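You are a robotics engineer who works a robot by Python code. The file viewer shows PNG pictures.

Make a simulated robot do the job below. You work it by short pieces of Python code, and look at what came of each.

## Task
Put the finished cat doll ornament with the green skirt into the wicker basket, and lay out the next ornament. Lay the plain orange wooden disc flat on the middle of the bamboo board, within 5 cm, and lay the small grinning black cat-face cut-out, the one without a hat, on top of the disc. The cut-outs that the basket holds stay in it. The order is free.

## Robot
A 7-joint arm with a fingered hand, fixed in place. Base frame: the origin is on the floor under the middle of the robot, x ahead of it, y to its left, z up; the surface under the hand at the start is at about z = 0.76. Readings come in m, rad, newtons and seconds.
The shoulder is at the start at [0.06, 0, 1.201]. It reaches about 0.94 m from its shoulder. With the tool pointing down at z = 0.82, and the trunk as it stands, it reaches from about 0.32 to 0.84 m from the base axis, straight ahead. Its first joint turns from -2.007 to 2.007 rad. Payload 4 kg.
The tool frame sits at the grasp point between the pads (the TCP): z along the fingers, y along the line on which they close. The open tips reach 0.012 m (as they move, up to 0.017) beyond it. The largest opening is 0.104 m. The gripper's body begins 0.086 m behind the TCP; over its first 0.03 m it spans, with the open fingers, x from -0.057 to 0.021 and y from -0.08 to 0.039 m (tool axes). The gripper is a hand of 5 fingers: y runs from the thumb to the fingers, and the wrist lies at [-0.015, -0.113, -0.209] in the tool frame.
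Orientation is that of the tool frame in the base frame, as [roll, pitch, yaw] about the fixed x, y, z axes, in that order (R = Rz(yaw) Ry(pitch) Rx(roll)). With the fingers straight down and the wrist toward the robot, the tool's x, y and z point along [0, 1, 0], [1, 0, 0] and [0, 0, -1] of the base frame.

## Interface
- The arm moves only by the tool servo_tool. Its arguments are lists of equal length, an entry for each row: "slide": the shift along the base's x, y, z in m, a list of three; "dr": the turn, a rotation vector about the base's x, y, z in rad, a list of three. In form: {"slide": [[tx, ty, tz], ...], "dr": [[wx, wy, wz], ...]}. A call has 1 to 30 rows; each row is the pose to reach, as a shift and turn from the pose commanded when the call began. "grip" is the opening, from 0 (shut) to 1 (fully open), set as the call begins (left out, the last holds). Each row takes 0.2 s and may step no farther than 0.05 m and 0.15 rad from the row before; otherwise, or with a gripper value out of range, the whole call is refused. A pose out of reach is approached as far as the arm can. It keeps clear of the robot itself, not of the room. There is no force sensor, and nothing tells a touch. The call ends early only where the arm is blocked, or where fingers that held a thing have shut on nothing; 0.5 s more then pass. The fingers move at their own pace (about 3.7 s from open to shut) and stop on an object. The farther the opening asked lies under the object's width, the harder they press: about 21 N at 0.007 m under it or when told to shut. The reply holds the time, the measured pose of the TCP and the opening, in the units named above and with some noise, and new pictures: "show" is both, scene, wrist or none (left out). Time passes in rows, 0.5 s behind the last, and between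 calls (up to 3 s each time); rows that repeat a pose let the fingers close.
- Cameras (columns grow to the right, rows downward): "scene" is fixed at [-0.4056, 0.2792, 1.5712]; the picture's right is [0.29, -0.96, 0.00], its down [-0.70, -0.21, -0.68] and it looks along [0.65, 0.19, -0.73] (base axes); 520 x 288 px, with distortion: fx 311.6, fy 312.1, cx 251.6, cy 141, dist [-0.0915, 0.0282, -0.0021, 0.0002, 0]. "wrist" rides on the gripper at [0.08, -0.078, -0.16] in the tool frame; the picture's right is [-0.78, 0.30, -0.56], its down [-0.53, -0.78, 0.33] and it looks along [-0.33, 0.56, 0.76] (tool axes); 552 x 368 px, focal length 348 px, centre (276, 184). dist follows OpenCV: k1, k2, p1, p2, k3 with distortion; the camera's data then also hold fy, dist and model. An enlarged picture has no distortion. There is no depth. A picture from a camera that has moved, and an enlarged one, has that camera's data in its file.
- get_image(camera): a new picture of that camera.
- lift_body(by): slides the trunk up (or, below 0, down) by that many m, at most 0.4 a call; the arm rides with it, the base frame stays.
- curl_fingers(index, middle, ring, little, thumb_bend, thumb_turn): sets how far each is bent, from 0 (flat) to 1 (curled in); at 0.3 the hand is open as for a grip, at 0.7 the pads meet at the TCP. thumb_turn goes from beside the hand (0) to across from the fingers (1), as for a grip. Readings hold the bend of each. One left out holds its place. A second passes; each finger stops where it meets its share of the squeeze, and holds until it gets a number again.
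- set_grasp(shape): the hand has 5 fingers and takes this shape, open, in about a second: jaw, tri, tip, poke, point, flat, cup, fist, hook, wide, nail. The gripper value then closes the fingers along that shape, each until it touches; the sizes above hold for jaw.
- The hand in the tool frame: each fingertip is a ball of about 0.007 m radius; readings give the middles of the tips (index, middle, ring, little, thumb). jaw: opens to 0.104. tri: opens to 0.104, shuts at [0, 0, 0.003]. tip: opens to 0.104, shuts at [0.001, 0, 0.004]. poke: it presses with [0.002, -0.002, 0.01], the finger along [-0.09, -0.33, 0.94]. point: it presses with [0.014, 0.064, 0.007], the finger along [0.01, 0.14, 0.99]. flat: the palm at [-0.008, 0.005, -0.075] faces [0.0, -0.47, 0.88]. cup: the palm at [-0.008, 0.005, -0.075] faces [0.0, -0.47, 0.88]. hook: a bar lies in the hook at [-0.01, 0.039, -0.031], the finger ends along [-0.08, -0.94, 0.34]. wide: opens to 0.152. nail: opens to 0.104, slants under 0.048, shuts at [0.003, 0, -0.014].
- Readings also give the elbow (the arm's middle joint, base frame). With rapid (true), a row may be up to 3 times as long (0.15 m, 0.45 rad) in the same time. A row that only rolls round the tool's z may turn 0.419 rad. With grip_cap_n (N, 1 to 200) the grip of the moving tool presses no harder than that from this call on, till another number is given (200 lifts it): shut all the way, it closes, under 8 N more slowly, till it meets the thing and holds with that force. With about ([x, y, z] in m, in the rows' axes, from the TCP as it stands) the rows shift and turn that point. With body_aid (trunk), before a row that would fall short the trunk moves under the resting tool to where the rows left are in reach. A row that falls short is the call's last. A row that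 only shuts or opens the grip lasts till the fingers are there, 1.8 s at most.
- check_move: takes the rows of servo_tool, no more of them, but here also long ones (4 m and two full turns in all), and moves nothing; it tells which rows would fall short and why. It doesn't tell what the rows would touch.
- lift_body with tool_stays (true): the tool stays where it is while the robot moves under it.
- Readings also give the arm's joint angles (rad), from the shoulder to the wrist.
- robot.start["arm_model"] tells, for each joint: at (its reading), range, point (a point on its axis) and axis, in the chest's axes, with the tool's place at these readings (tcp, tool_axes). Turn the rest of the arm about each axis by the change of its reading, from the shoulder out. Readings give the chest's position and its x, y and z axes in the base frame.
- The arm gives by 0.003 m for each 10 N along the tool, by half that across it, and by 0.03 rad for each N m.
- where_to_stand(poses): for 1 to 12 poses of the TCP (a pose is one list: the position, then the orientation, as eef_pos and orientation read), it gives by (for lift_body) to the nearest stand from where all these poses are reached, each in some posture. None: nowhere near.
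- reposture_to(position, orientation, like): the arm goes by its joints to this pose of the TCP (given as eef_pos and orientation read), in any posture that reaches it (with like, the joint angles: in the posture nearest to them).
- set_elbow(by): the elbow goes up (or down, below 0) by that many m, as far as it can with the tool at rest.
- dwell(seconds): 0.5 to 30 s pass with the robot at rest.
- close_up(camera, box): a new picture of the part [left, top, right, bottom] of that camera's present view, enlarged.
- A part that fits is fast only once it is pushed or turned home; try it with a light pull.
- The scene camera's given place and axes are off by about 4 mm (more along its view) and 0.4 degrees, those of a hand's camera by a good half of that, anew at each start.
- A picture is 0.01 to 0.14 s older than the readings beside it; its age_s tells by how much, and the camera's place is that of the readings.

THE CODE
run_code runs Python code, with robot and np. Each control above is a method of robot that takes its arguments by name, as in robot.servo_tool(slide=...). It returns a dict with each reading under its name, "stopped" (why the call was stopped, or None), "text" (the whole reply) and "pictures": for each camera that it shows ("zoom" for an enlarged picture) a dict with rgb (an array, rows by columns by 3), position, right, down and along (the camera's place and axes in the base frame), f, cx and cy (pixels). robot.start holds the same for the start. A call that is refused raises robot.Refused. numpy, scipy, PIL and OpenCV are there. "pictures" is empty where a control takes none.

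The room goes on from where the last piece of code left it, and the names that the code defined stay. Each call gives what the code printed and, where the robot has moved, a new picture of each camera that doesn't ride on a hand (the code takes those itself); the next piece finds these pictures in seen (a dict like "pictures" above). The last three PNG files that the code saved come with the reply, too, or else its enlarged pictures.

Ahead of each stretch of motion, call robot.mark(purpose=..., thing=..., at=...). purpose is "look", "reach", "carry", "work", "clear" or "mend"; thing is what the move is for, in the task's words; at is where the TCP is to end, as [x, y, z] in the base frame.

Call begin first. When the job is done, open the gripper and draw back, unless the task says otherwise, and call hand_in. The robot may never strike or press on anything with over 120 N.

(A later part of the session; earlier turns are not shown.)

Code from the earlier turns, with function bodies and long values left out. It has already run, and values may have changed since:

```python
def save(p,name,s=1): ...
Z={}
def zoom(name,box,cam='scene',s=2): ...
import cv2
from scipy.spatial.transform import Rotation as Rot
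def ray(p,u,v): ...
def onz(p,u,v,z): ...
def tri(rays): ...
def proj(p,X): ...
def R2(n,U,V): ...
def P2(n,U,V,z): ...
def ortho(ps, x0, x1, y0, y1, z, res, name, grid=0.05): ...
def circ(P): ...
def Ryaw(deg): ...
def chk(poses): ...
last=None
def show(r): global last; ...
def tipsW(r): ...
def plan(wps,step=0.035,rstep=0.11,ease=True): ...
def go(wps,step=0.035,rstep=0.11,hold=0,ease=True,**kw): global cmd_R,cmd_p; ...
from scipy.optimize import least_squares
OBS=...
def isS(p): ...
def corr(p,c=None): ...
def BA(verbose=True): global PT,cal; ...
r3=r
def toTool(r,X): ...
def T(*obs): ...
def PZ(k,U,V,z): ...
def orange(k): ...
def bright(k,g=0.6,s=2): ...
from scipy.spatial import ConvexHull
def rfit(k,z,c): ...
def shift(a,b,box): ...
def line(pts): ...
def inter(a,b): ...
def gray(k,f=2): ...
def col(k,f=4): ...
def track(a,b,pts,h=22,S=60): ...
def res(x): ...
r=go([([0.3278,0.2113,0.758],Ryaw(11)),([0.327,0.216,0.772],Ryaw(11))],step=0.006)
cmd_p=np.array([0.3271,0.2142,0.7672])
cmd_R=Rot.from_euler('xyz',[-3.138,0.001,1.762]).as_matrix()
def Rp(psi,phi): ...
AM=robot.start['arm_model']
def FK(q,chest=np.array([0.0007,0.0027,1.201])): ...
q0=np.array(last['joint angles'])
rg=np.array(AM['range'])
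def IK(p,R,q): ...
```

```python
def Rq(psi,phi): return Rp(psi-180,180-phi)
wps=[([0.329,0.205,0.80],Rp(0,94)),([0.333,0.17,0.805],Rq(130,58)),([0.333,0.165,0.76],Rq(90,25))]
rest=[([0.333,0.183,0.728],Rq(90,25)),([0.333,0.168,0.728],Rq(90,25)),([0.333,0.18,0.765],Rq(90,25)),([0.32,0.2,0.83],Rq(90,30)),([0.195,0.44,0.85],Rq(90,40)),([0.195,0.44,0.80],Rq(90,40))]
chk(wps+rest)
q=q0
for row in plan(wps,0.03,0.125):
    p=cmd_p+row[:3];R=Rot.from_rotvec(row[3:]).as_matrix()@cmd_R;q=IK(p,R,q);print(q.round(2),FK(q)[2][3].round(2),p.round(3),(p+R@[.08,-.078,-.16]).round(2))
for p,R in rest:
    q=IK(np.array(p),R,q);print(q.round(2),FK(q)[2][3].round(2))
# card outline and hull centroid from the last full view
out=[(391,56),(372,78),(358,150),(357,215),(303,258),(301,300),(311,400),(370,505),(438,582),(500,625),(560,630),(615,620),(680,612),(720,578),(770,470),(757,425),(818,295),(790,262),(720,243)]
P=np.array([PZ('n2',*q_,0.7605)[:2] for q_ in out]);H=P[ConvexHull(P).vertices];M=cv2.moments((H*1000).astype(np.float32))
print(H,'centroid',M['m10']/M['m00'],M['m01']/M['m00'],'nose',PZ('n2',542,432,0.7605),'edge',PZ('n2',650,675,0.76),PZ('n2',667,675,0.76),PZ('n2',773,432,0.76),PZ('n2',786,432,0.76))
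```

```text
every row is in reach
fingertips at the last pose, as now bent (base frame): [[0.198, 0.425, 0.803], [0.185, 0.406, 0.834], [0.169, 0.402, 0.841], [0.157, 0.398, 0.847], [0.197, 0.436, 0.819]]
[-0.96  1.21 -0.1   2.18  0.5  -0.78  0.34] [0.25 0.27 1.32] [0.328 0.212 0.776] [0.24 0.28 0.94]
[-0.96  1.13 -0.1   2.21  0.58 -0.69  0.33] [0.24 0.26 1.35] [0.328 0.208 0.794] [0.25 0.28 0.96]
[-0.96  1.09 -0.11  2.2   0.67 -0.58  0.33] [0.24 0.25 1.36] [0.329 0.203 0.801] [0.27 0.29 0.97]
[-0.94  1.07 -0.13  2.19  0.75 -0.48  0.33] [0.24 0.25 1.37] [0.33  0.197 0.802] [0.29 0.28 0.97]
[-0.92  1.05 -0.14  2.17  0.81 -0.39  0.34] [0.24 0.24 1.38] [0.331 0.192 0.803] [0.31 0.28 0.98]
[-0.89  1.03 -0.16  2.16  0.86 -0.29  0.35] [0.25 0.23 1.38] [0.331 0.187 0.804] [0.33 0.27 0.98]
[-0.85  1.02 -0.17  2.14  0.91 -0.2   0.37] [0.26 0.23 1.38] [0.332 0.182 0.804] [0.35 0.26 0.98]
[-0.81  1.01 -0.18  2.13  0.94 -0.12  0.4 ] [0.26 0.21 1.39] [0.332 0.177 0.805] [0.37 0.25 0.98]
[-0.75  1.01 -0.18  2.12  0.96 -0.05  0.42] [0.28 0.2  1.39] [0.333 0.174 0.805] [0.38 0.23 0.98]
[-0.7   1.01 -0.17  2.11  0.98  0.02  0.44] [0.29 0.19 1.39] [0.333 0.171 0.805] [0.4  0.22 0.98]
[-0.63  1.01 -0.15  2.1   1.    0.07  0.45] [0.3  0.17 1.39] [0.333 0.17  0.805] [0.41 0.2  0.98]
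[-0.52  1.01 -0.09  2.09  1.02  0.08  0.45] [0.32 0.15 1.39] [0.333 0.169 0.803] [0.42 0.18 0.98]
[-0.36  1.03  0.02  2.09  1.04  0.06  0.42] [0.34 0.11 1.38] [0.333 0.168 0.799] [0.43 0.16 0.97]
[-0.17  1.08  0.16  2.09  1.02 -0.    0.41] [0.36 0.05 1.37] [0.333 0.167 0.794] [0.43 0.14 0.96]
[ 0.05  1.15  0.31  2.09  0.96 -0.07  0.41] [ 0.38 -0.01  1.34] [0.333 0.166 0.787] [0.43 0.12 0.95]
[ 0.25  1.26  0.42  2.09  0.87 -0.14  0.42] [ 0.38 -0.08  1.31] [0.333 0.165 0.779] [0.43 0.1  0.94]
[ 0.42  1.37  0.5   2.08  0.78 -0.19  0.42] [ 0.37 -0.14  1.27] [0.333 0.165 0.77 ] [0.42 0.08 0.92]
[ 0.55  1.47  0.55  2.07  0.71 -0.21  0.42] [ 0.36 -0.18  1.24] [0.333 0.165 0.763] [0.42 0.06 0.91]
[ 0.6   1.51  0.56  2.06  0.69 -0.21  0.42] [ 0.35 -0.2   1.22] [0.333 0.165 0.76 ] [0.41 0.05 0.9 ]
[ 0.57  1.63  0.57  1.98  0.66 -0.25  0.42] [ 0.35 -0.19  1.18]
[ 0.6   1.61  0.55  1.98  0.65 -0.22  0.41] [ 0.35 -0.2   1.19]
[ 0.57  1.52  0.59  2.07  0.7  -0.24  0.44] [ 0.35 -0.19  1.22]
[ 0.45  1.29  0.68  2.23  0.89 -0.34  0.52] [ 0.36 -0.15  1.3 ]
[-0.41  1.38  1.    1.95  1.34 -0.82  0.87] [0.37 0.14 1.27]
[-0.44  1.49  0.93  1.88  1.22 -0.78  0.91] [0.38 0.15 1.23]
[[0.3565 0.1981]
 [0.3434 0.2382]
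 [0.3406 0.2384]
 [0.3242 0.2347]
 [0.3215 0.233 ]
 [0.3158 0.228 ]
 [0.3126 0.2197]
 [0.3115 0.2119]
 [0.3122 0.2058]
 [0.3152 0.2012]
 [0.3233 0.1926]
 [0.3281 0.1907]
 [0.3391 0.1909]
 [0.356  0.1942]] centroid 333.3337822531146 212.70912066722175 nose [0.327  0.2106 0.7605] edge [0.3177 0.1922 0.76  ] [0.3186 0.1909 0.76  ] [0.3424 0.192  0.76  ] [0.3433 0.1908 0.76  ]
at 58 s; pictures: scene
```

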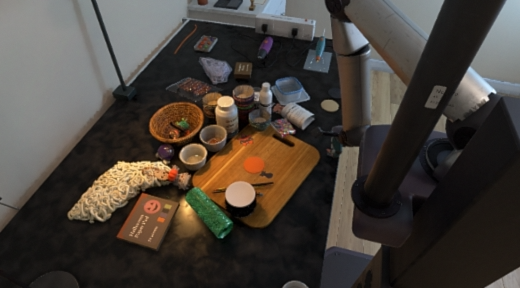

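```python
robot.mark(purpose='mend',thing='small grinning black cat-face cut-out',at=[0.333,0.165,0.76])
r=go(wps,step=0.03,rstep=0.125,grip=0.55)
r=robot.set_grasp(shape='tip');show(r);print(tipsW(r),r['joint angles'],r['elbow'])
Z['w12']=robot.get_image(camera='wrist')['pictures']['wrist'];bright('w12')
zoom('e1',[312,130,372,170]);bright('e1')
```

```text
t 63.0 stopped None pos [0.3322, 0.1651, 0.7606] cmd [0.333 0.165 0.76 ] err mm [-0.8  0.1  0.6] rot err [-0.0029 -0.002   0.001 ] gap 0.0567
  bend [0.53, 0.93, 0.95, 0.96, 0.38, 1.0] tips [[0.0003, 0.0353, -0.0067], [-0.0087, -0.0029, -0.0468], [-0.0252, -0.0068, -0.0544], [-0.0365, -0.0089, -0.0626], [0.0003, -0.0362, -0.0078]]
t 64.0 stopped None pos [0.3321, 0.1651, 0.7606] cmd [0.333 0.165 0.76 ] err mm [-0.9  0.1  0.6] rot err [-0.0029 -0.002   0.003 ] gap 0.0991
  bend [0.3, 0.93, 0.95, 0.96, 0.34, 0.97] tips [[0.0001, 0.0575, 0.0019], [-0.0087, -0.0029, -0.0468], [-0.0252, -0.0068, -0.0544], [-0.0365, -0.0089, -0.0626], [0.0006, -0.0593, 0.0018]]
[[0.3324 0.1424 0.7077]
 [0.3235 0.1239 0.7831]
 [0.307  0.1187 0.7898]
 [0.2957 0.1121 0.7952]
 [0.3325 0.1919 0.8135]] [0.616, 1.517, 0.576, 2.072, 0.723, -0.232, 0.374] [0.3426, -0.2034, 1.2213]
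e1 (289, 520, 3) 2221.1 -391.4 78.5
at 64 s; pictures: scene, w12.png, e1.png
```

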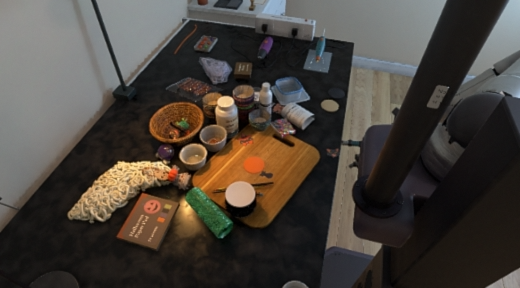

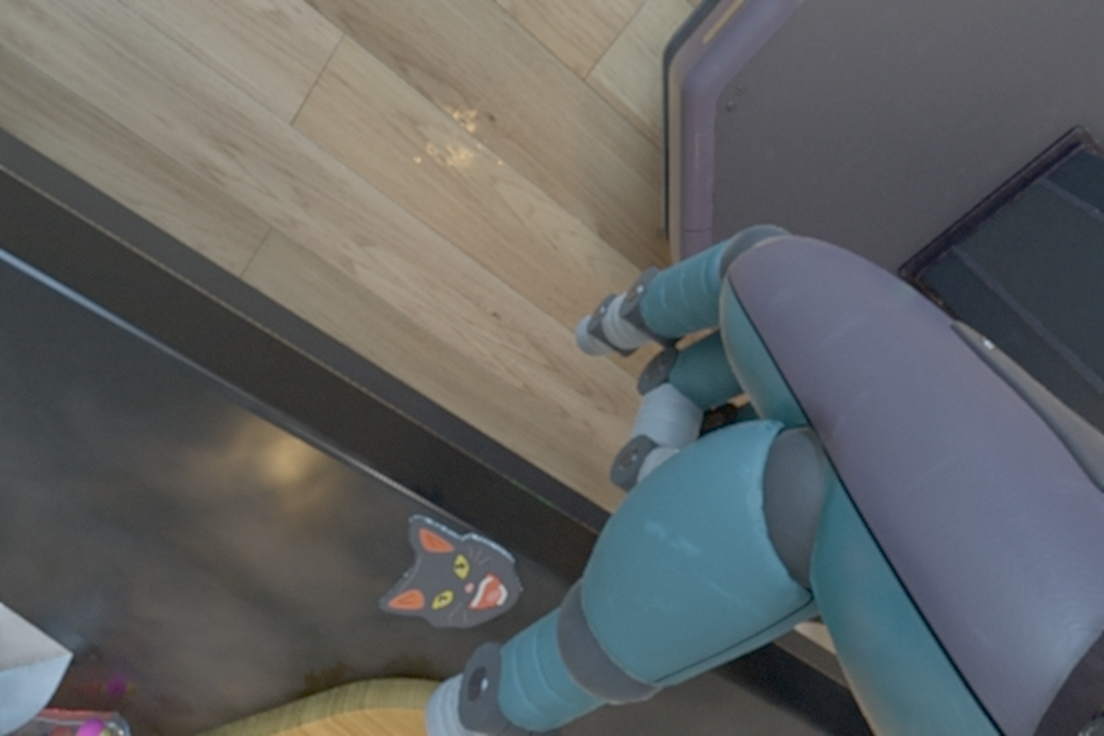

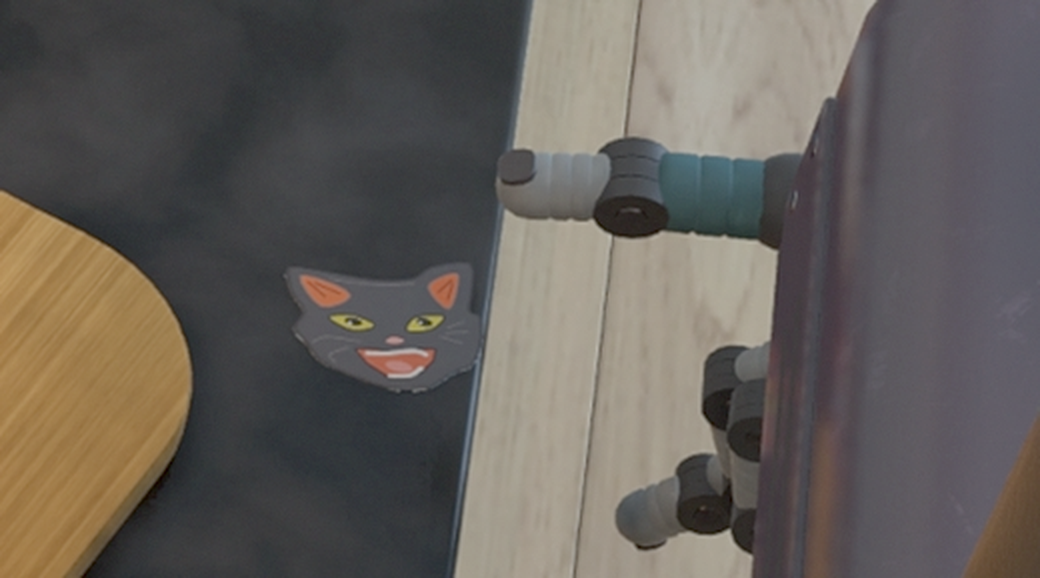

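```python
tw_=tipsW(last)
print('pred scene',proj(corr(Z['e1']),tw_[[0,4]])*2,'pred wrist',proj(corr(Z['w12']),tw_[[0,4]])*2)
print('thumb by scene',PZ('e1',531,184,tw_[4,2]),'index by scene',PZ('e1',644,516,tw_[0,2]))
print('nose scene',PZ('e1',395,341,0.7605),'edge',PZ('e1',480,380,0.759),PZ('e1',472,380,0.76))
zoom('e2',[170,225,290,368],'wrist');bright('e2')
print('nose wrist',PZ('w12',469,588,0.7605),T(('e1',395,341),('w12',469,588)))
ortho([corr(Z['e2'])],0.28,0.38,0.16,0.28,0.7605,0.000125,'mapface.png',0.01);
```

```text
pred scene [[626.7617 529.0968]
 [512.8554 196.789 ]] pred wrist [[589.3854 343.4478]
 [449.2351 729.436 ]]
thumb by scene [0.3377 0.1883 0.8135] index by scene [0.3377 0.1387 0.7077]
nose scene [0.3292 0.2083 0.7605] edge [0.3241 0.1875 0.759 ] [0.3226 0.1894 0.76  ]
e2 (368, 552, 3) 894.2 394.4 -105.5
nose wrist [0.3242 0.208  0.7605] (array([0.3259, 0.2075, 0.7626]), [np.float64(0.0014720169338120685), np.float64(0.001472016933812117)])
at 64 s; pictures: e2.png, mapface.png
```

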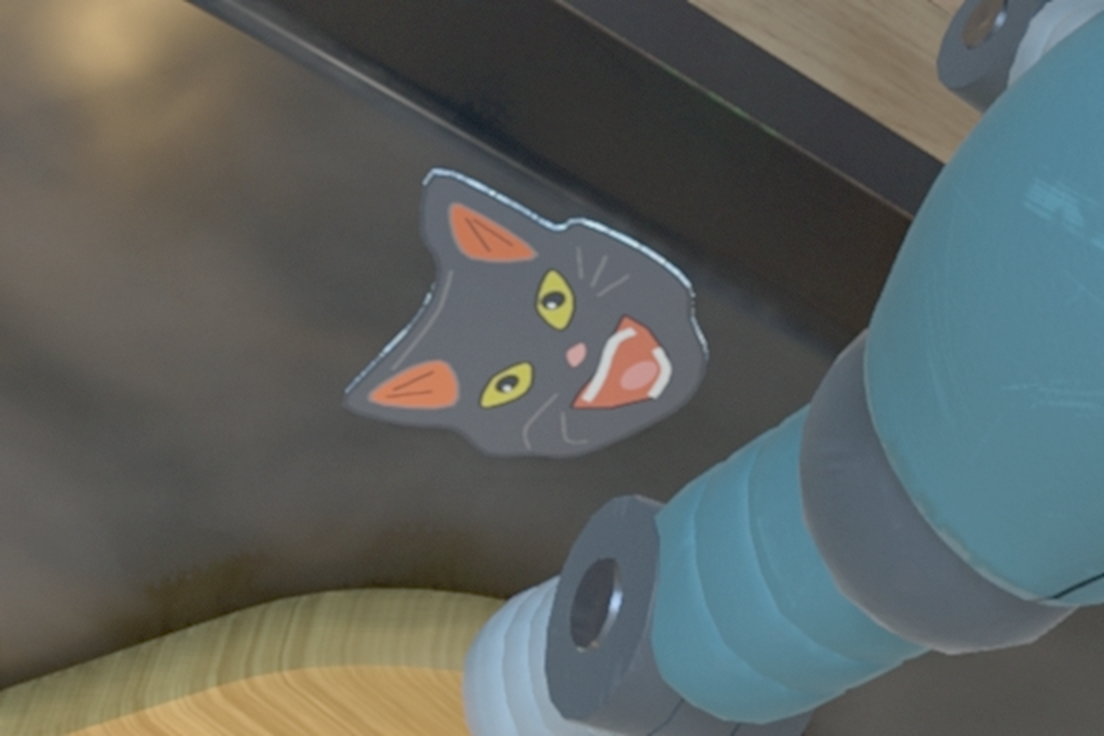

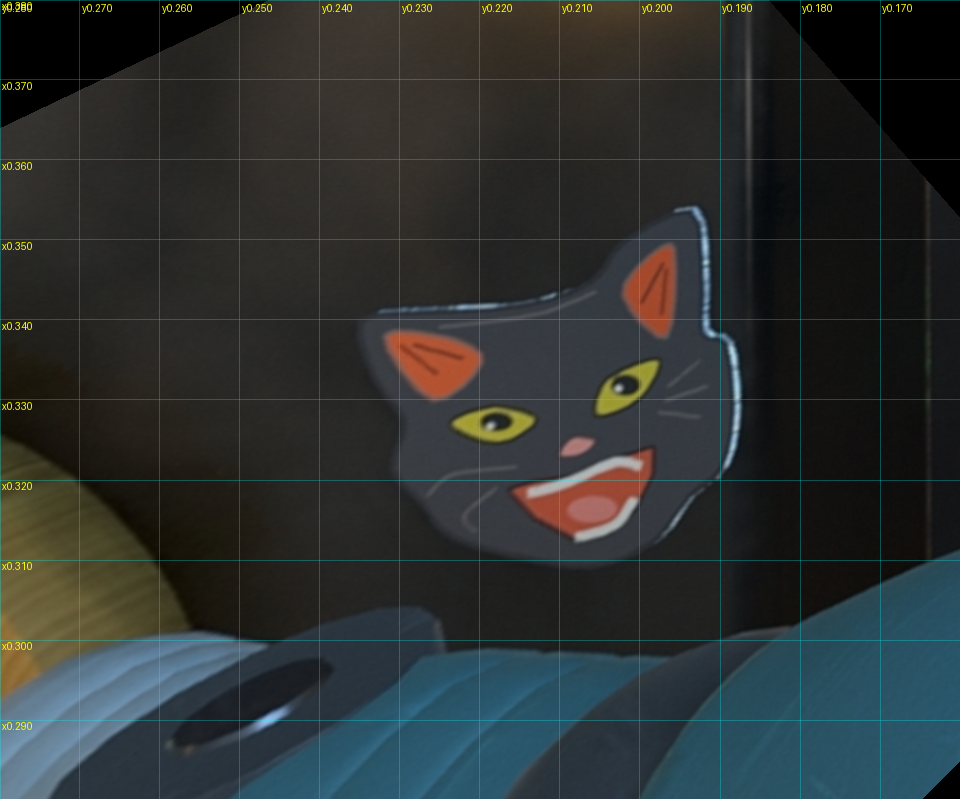

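```python
Rm=Rot.from_euler('xyz',r3['orientation']).as_matrix();p_=Z['w3']
mR=Rm.T@np.c_[p_['right'],p_['down'],p_['along']];mp=Rm.T@(p_['position']-np.array(r3['eef_pos']));print(mR,mp)
def toolpose(k):
    p=Z[k];R=np.c_[p['right'],p['down'],p['along']]@np.linalg.inv(mR);return p['position']-R@mp,R
def tk(k,X): o,R=toolpose(k);return o+R@np.array(X)
KNOWN=[((k,U,V),tk(k,X),0.0007) for k,U,V,X in [
('wmid',668,167,(-0.0088,0.049,0.0035)),('t3',372,399,(0.0076,0.0482,0.0045)),('t3',582,545,(-0.0078,0.0491,0.0036)),('t2',345,410,(-0.0005,-0.0498,0.0038)),
('wf4',662,156,(0.0011,0.0292,-0.0134)),('wf4',528,579,(0.0005,-0.0299,-0.0152)),('n2',672,115,(0.0018,0.0235,-0.0145)),('n2',506,668,(0.0011,-0.0249,-0.0146)),
('wd3',633,105,(0.0098,0.0463,0.0047)),('wd3',723,168,(-0.009,0.0459,0.004))]]
KNOWN+=[(('e1',531,184),tw_[4],0.001),(('e1',644,516),tw_[0],0.001),(('sd2',421,213),np.array([0.5123,0.2819,0.8107]),.001),(('sd2',711,381),np.array([0.463,0.1968,0.8114]),.001),
(('sd5',315,232),np.array([0.5074,0.2846,0.7674]),.001),(('sd5',673,444),np.array([0.4622,0.2029,0.7694]),.001),(('sf2',548,392),np.array([0.299,0.2047,0.7728]),.001),(('sf8',539,399),np.array([0.3018,0.2077,0.7681]),.001),(('sh',405,457),np.array([0.0919,0.495,0.883]),.001)]
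OBS['fn0']=[('wf1',435,432),('face3',535,331),('wf4',527,392),('wf6',555,397)]
OBS['fn1']=[('e1',395,341),('e2',576,354)]
BA(False)
for (k,U,V),X,_ in KNOWN: print(k,(proj(corr(Z[k]),X)[0]*2-[U,V]).round(1))
print({n:PT[n] for n in ('fn0','fn1','disc','m5','star','k1')})
for z in (0.758,0.76): print(z,'nose',PZ('e1',395,341,z),PZ('e2',576,354,z),'edge',PZ('e1',480,380,z-.002),PZ('e1',472,380,z),'card edge',PZ('e1',481,340,z),PZ('e2',640,247,z))
```

```text
[[-0.7756 -0.5366 -0.3324]
 [ 0.2976 -0.7751  0.5574]
 [-0.5567  0.3334  0.7608]] [ 0.0802 -0.0778 -0.1592]
cost 31.49960726546711 cal [-0.0005  0.0028  0.0005 -0.0041 -0.0048  0.0002 -0.0004  0.0022  0.0017
  0.0019 -0.0061 -0.0081]
wmid [13.5 -7.7]
t3 [ 2.8 17.7]
t3 [-0.2 -4.8]
t2 [-15.  -2.]
wf4 [-0.8 -2.3]
wf4 [-0.5  8.8]
n2 [-1.7  1.2]
n2 [-14.1   2.5]
wd3 [-1.7 -2.3]
wd3 [3.2 1.8]
e1 [-3.2  2.1]
e1 [-2.6  3.9]
sd2 [ 3.5 -0.1]
sd2 [0.9 1.6]
sd5 [-2.3  3. ]
sd5 [-0.5 -1.2]
sf2 [4.5 4.1]
sf8 [-2.1 -1.8]
sh [ 3.2 -1.5]
{'fn0': array([0.3236, 0.2116, 0.7612]), 'fn1': array([0.325 , 0.2114, 0.7609]), 'disc': array([0.4892, 0.2418, 0.7607]), 'm5': array([0.2313, 0.4862, 0.772 ]), 'star': array([0.3002, 0.4242, 0.7718]), 'k1': array([0.1721, 0.4713, 0.7728])}
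0.758 nose [0.3273 0.2109 0.758 ] [0.3232 0.2148 0.758 ] edge [0.3227 0.1901 0.756 ] [0.3204 0.1921 0.758 ] card edge [0.3335 0.1914 0.758 ] [0.3288 0.1942 0.758 ]
0.76 nose [0.3255 0.2111 0.76  ] [0.3244 0.2125 0.76  ] edge [0.3209 0.1903 0.758 ] [0.3186 0.1923 0.76  ] card edge [0.3317 0.1916 0.76  ] [0.3299 0.1922 0.76  ]
at 64 s; pictures: none, as the robot has not moved
```

```python
robot.mark(purpose='reach',thing='small grinning black cat-face cut-out',at=[0.3317,0.1905,0.731])
RQ=Rq(90,25)
r=go([([0.332,0.186,0.75],RQ),([0.3317,0.1905,0.734],RQ)],step=0.008,grip=0.62)
print(tipsW(r)[[0,4]])
zoom('e3',[312,130,372,170]);bright('e3')
zoom('e4',[170,160,350,368],'wrist');bright('e4')
```

```text
t 65.8 stopped None pos [0.3317, 0.1907, 0.7337] cmd [0.3317 0.1905 0.734 ] err mm [ 0.   0.2 -0.3] rot err [-0.0029 -0.002   0.003 ] gap 0.0657
  bend [0.45, 0.93, 0.95, 0.96, 0.45, 1.0] tips [[-0.0003, 0.0392, 0.0043], [-0.0087, -0.0029, -0.0468], [-0.0252, -0.0068, -0.0544], [-0.0367, -0.0082, -0.0621], [-0.0001, -0.0399, 0.0034]]
[[0.3315 0.1779 0.6964]
 [0.3315 0.2107 0.7684]]
e3 (289, 520, 3) 2221.1 -391.4 78.5
e4 (368, 552, 3) 614.8 304.3 42.5
at 66 s; pictures: scene, e3.png, e4.png
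```

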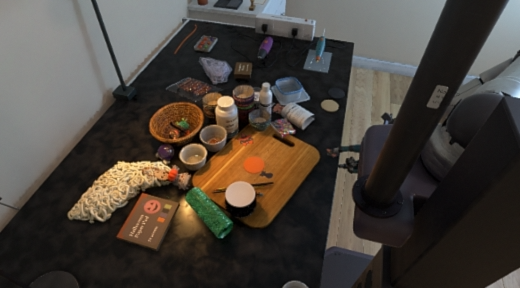

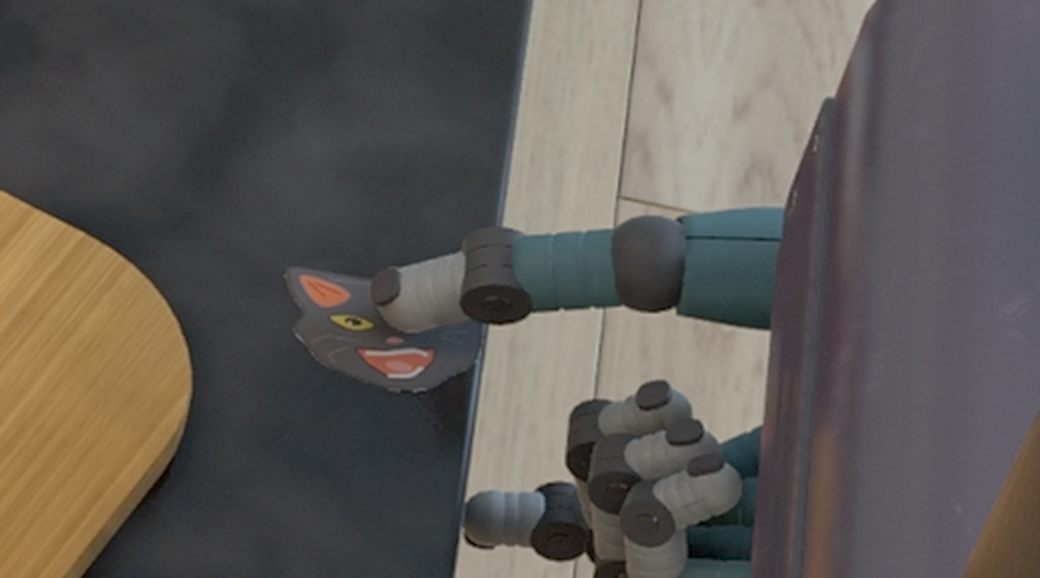

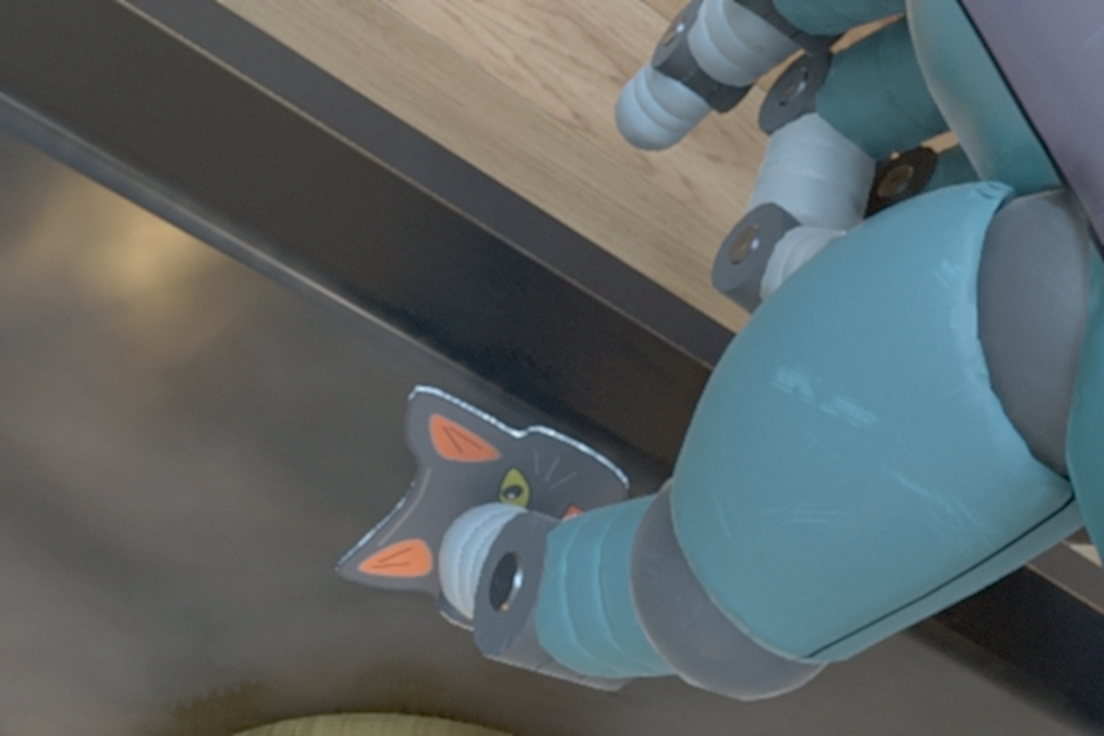

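```python
robot.mark(purpose='work',thing='small grinning black cat-face cut-out',at=[0.3317,0.174,0.730])
r=go([([0.3317,0.1905,0.7298],RQ),([0.3317,0.1825,0.7298],RQ)],step=0.004)
print(tipsW(r)[[0,4]])
zoom('e5',[312,130,372,170]);bright('e5')
zoom('e6',[170,160,350,368],'wrist');bright('e6')
print('card',shift('e3','e5',(284,264,368,335)),'thumb',shift('e3','e5',(400,250,530,330)),'hand',shift('e3','e5',(560,380,740,550)),'px/mm',np.diff(proj(Z['e3'],[[.33,.21,.76],[.33,.209,.76],[.33,.209,.759]]),axis=0))
```

```text
t 67.6 stopped None pos [0.3306, 0.1816, 0.7301] cmd [0.3317 0.1825 0.7298] err mm [-1.1 -0.9  0.3] rot err [-0.0019 -0.002   0.004 ] gap 0.0669
  bend [0.45, 0.93, 0.95, 0.96, 0.44, 1.0] tips [[-0.0003, 0.0392, 0.0043], [-0.0087, -0.0029, -0.0468], [-0.0252, -0.0068, -0.0544], [-0.0367, -0.0082, -0.0621], [-0.0001, -0.0415, 0.0034]]
[[0.3304 0.1689 0.6928]
 [0.3303 0.2023 0.7662]]
e5 (289, 520, 3) 2221.1 -391.4 78.5
e6 (368, 552, 3) 614.8 304.3 42.5
card (16.0, 2.75, 0.99) thumb (17.25, 6.5, 0.97) hand (16.75, 8.0, 0.92) px/mm [[ 2.1133  0.4585]
 [-0.4025  1.3515]]
at 68 s; pictures: scene, e5.png, e6.png
```

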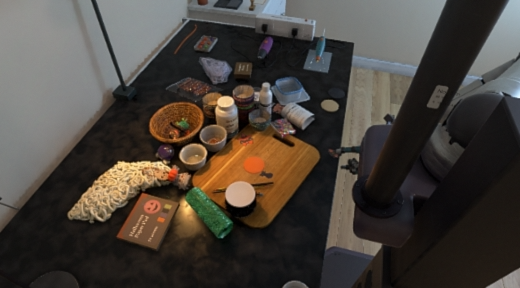

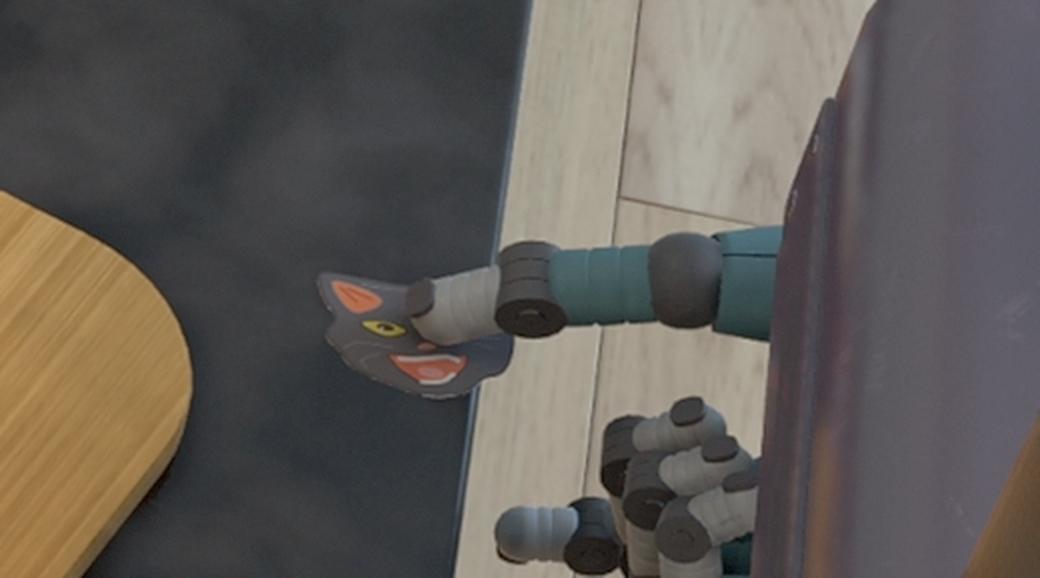

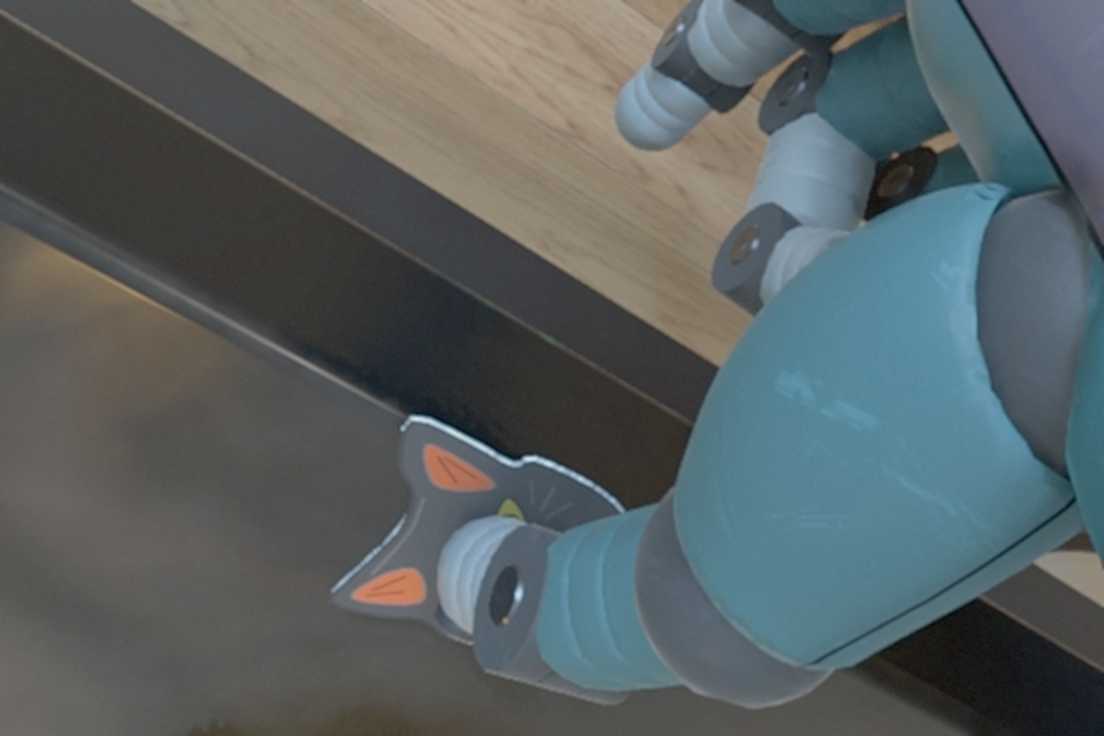

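```python
r=go([([0.3317,0.1737,0.7298],RQ)],step=0.004)
print(tipsW(r)[[0,4]])
zoom('e7',[312,130,372,170]);bright('e7')
zoom('e8',[170,160,350,368],'wrist');bright('e8')
print('card',shift('e3','e7',(284,264,368,335)),'thumb',shift('e3','e7',(400,250,530,330)),'hand',shift('e3','e7',(560,380,660,550)))
ortho([corr(Z['e7'])],0.28,0.38,0.14,0.26,0.7595,0.000125,'mapface.png',0.01);
```

```text
t 68.9 stopped None pos [0.3311, 0.1727, 0.7303] cmd [0.3317 0.1737 0.7298] err mm [-0.6 -1.   0.5] rot err [-0.0029 -0.002   0.007 ] gap 0.0654
  bend [0.45, 0.93, 0.95, 0.96, 0.45, 1.0] tips [[-0.0003, 0.0392, 0.0043], [-0.0087, -0.0029, -0.0468], [-0.0252, -0.0068, -0.0544], [-0.0367, -0.0082, -0.0621], [0.0004, -0.0401, 0.0032]]
[[0.331  0.1599 0.693 ]
 [0.3313 0.1926 0.7652]]
e7 (289, 520, 3) 2221.1 -391.4 78.5
e8 (368, 552, 3) 614.8 304.3 42.5
card (33.75, 6.25, 0.99) thumb (34.25, 10.25, 0.87) hand (34.5, 11.25, 0.99)
at 69 s; pictures: scene, e7.png, e8.png, mapface.png
```

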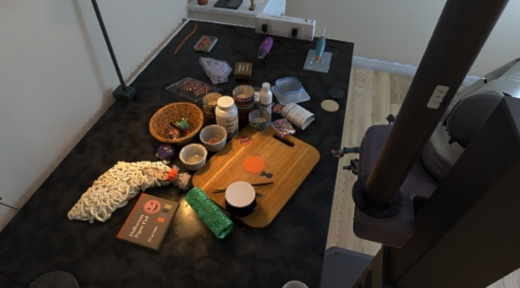

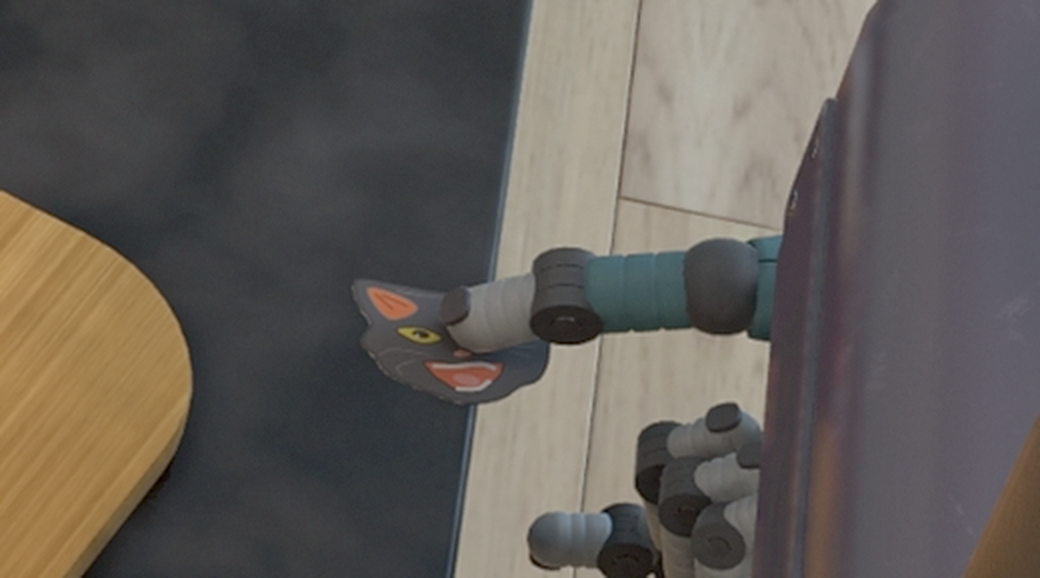

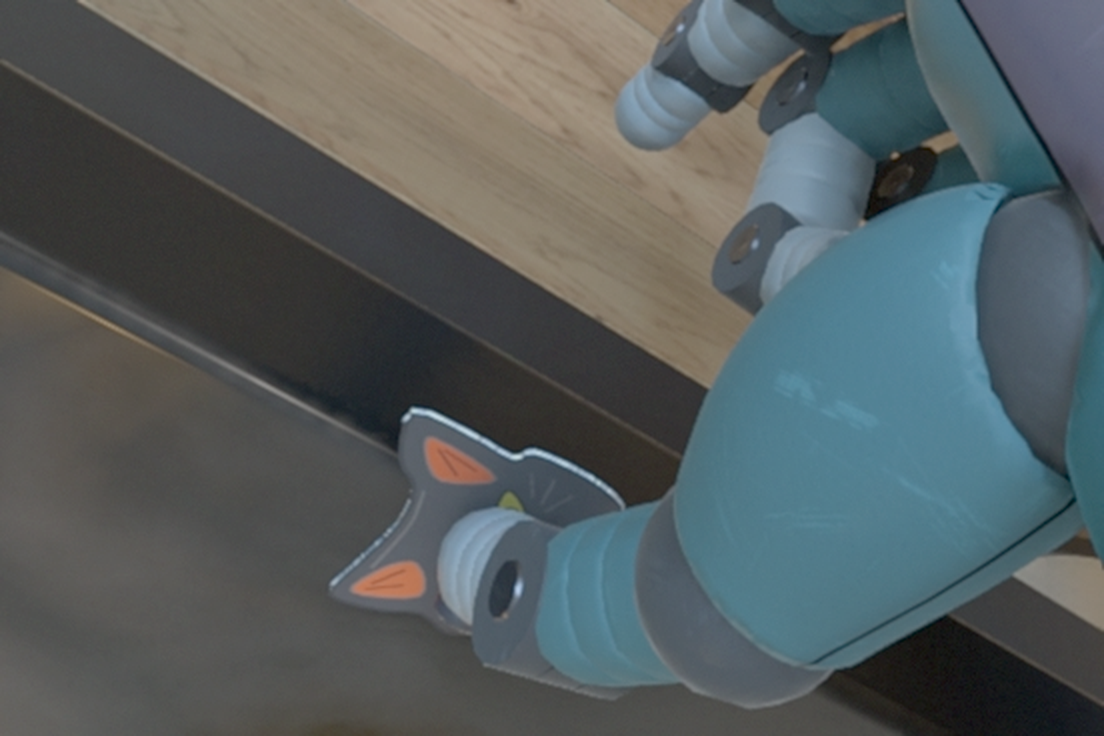

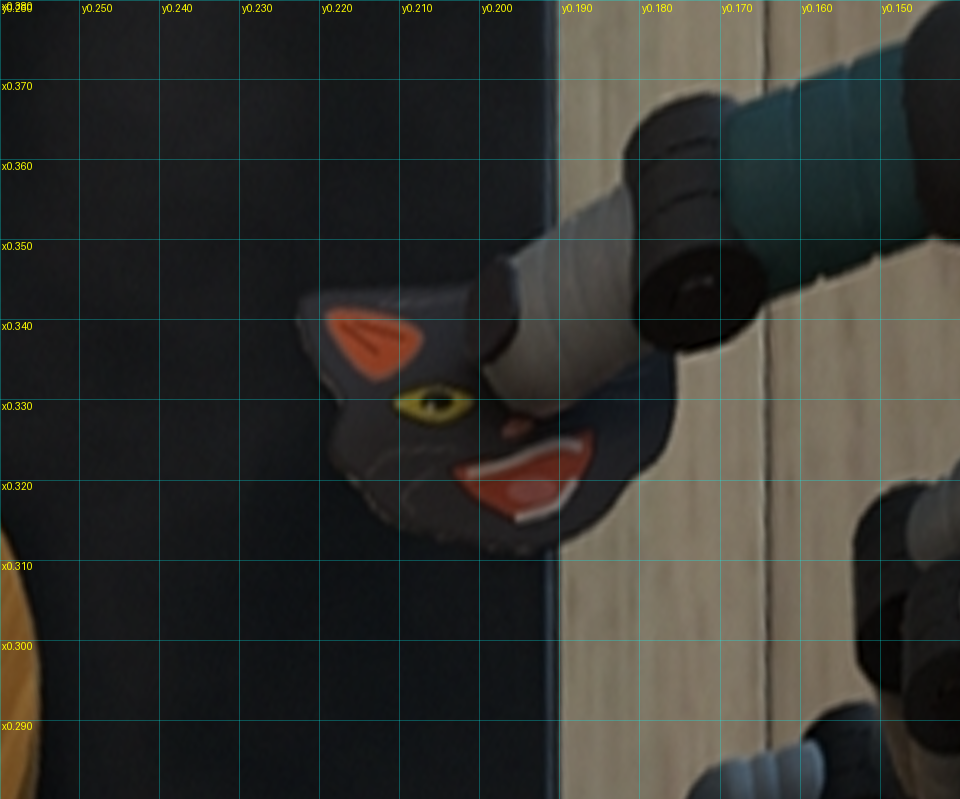

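```python
robot.mark(purpose='reach',thing='small grinning black cat-face cut-out',at=[0.332,0.179,0.7605])
r=go([([0.3317,0.1745,0.743],RQ)],step=0.008,ease=False)
r=go([([0.332,0.179,0.7605],RQ)],step=0.004,hold=1,grip=0.12)
print(tipsW(r)[[0,4]])
zoom('e9',[312,130,372,170]);bright('e9')
zoom('e10',[200,190,330,330],'wrist');bright('e10')
print('card',shift('e3','e9',(284,264,368,335)))
```

```text
t 69.9 stopped None pos [0.3292, 0.1741, 0.7429] cmd [0.3317 0.1745 0.743 ] err mm [-2.5 -0.4 -0.1] rot err [-0.0029 -0.001   0.007 ] gap 0.0643
  bend [0.45, 0.93, 0.95, 0.96, 0.46, 1.0] tips [[-0.0003, 0.0392, 0.0043], [-0.0087, -0.0029, -0.0468], [-0.0252, -0.0068, -0.0544], [-0.0367, -0.0082, -0.0621], [-0.0004, -0.0391, 0.0033]]
t 71.9 stopped None pos [0.3316, 0.1783, 0.7606] cmd [0.332  0.179  0.7605] err mm [-0.4 -0.7  0.1] rot err [-0.0029 -0.002   0.006 ] gap 0.0134
  bend [0.65, 0.93, 0.95, 0.96, 0.65, 1.0] tips [[0.0014, 0.0128, 0.0034], [-0.0087, -0.0029, -0.0468], [-0.0259, -0.0067, -0.0566], [-0.0367, -0.0082, -0.0621], [-0.0004, -0.0139, 0.0022]]
[[0.333  0.1759 0.7476]
 [0.3311 0.1862 0.7722]]
e9 (289, 520, 3) 2221.1 -391.4 78.5
e10 (368, 552, 3) 913.4 304.9 -15.8
card (41.0, 6.75, 0.98)
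at 72 s; pictures: scene, e9.png, e10.png
```

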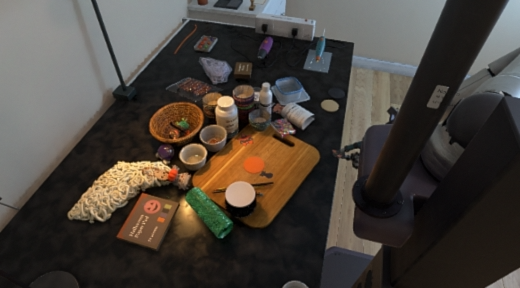

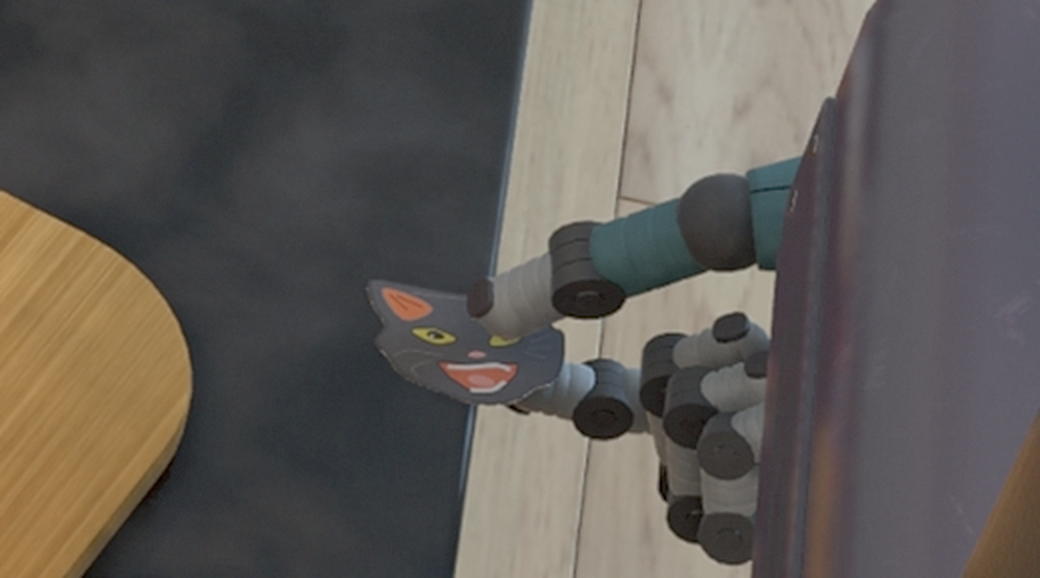

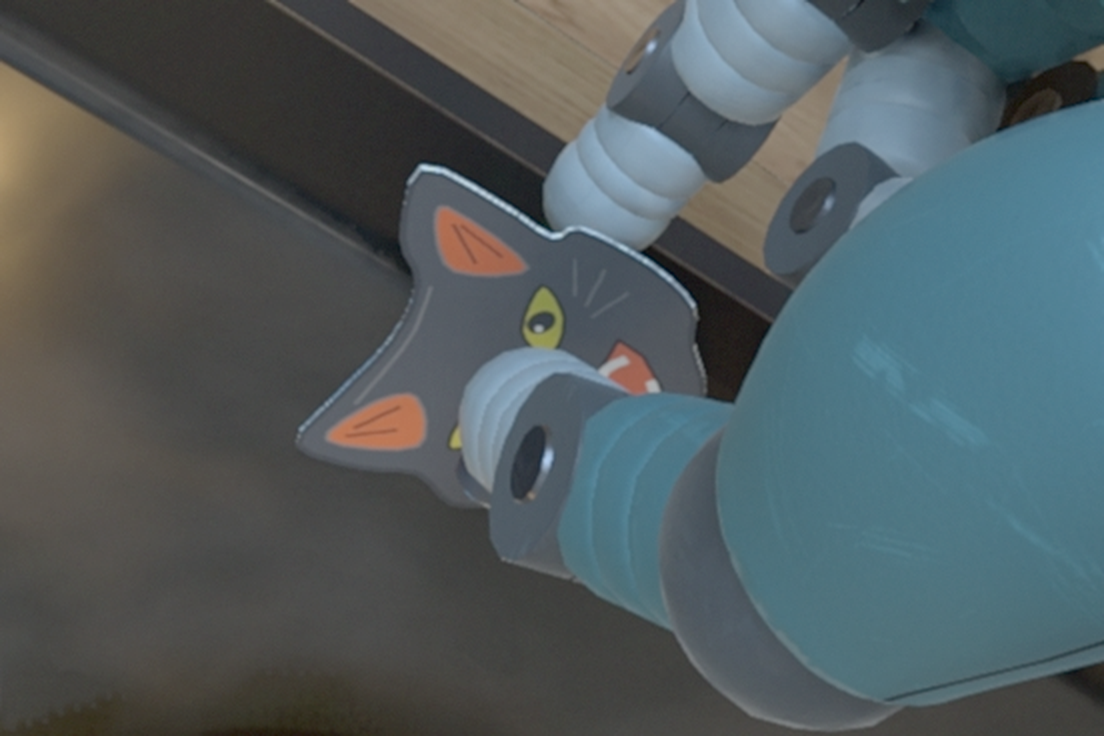

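```python
r=robot.servo_tool(slide=[[0,0,0]],dr=[[0,0,0]],grip=0,grip_cap_n=6);show(r)
print(tipsW(r)[[0,4]])
zoom('e11',[312,130,372,170]);bright('e11')
zoom('e12',[200,190,330,330],'wrist');bright('e12')
```

```text
t 73.6 stopped None pos [0.3316, 0.1782, 0.7608] cmd [0.332  0.179  0.7605] err mm [-0.4 -0.8  0.3] rot err [-0.0019 -0.001   0.002 ] gap 0.0022
  bend [0.7, 0.98, 0.99, 1.0, 0.69, 1.0] tips [[0.0019, 0.0049, 0.0026], [-0.0091, -0.0033, -0.0538], [-0.0248, -0.0072, -0.0619], [-0.0352, -0.0073, -0.0671], [0.0, -0.007, 0.0013]]
[[0.3335 0.1785 0.7553]
 [0.3316 0.1823 0.7666]]
e11 (289, 520, 3) 2221.1 -391.4 78.5
e12 (368, 552, 3) 913.4 304.9 -15.8
at 74 s; pictures: scene, e11.png, e12.png
```

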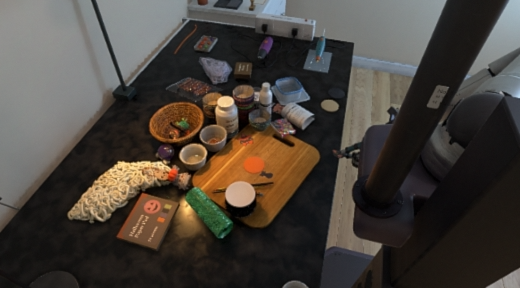

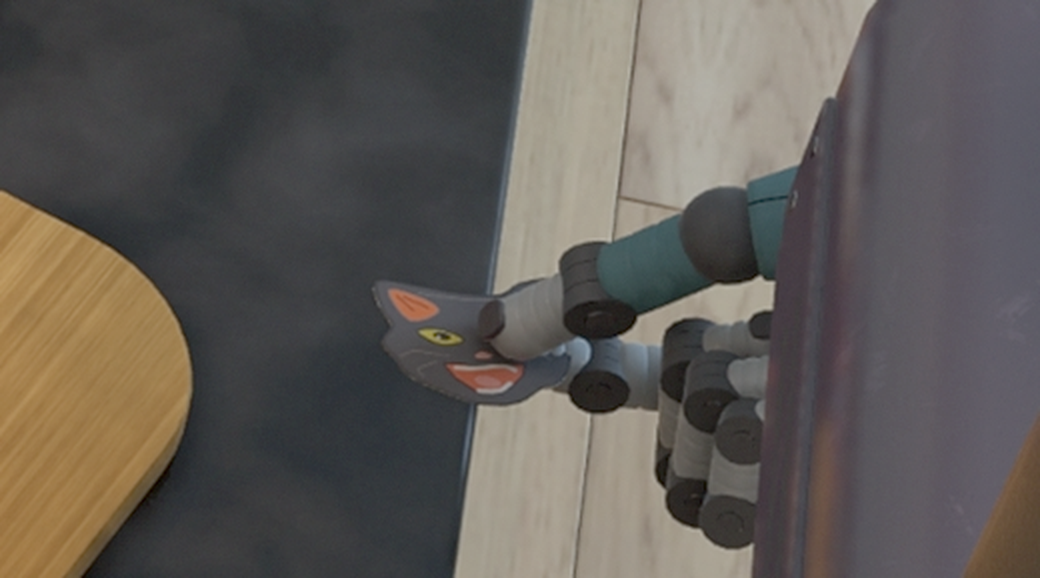

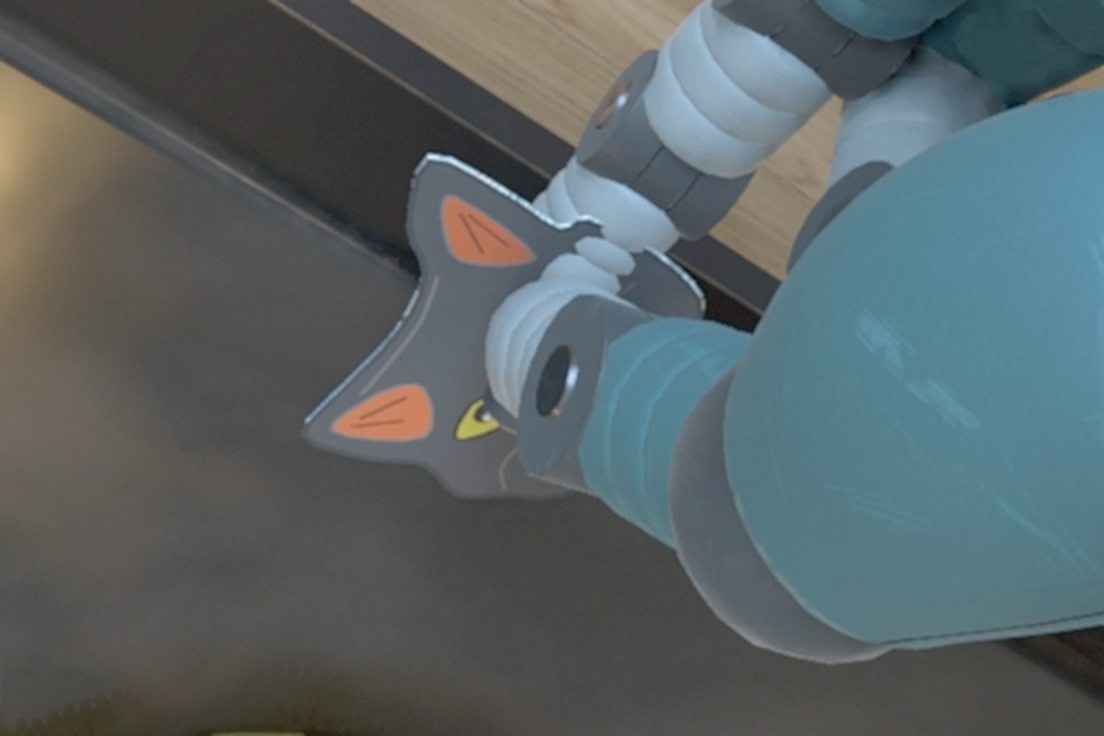

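```python
robot.mark(purpose='carry',thing='small grinning black cat-face cut-out',at=[0.193,0.44,0.805])
r=go([([0.332,0.1805,0.77],RQ),([0.332,0.187,0.785],RQ)],step=0.007)
print(tipsW(r)[[0,4]])
zoom('e13',[312,130,372,170]);bright('e13')
zoom('e14',[200,190,330,330],'wrist');bright('e14')
```

```text
t 75.2 stopped None pos [0.3314, 0.1862, 0.7858] cmd [0.332 0.187 0.785] err mm [-0.6 -0.8  0.8] rot err [-0.0029 -0.001   0.003 ] gap 0.0022
  bend [0.7, 1.0, 1.0, 1.0, 0.69, 1.0] tips [[0.0019, 0.0049, 0.0026], [-0.0094, -0.0027, -0.0573], [-0.0246, -0.0039, -0.0651], [-0.0368, -0.0058, -0.0702], [0.0004, -0.0056, 0.0023]]
[[0.3333 0.1865 0.7803]
 [0.3318 0.1907 0.7899]]
e13 (289, 520, 3) 2221.1 -391.4 78.5
e14 (368, 552, 3) 913.4 304.9 -15.8
at 75 s; pictures: scene, e13.png, e14.png
```

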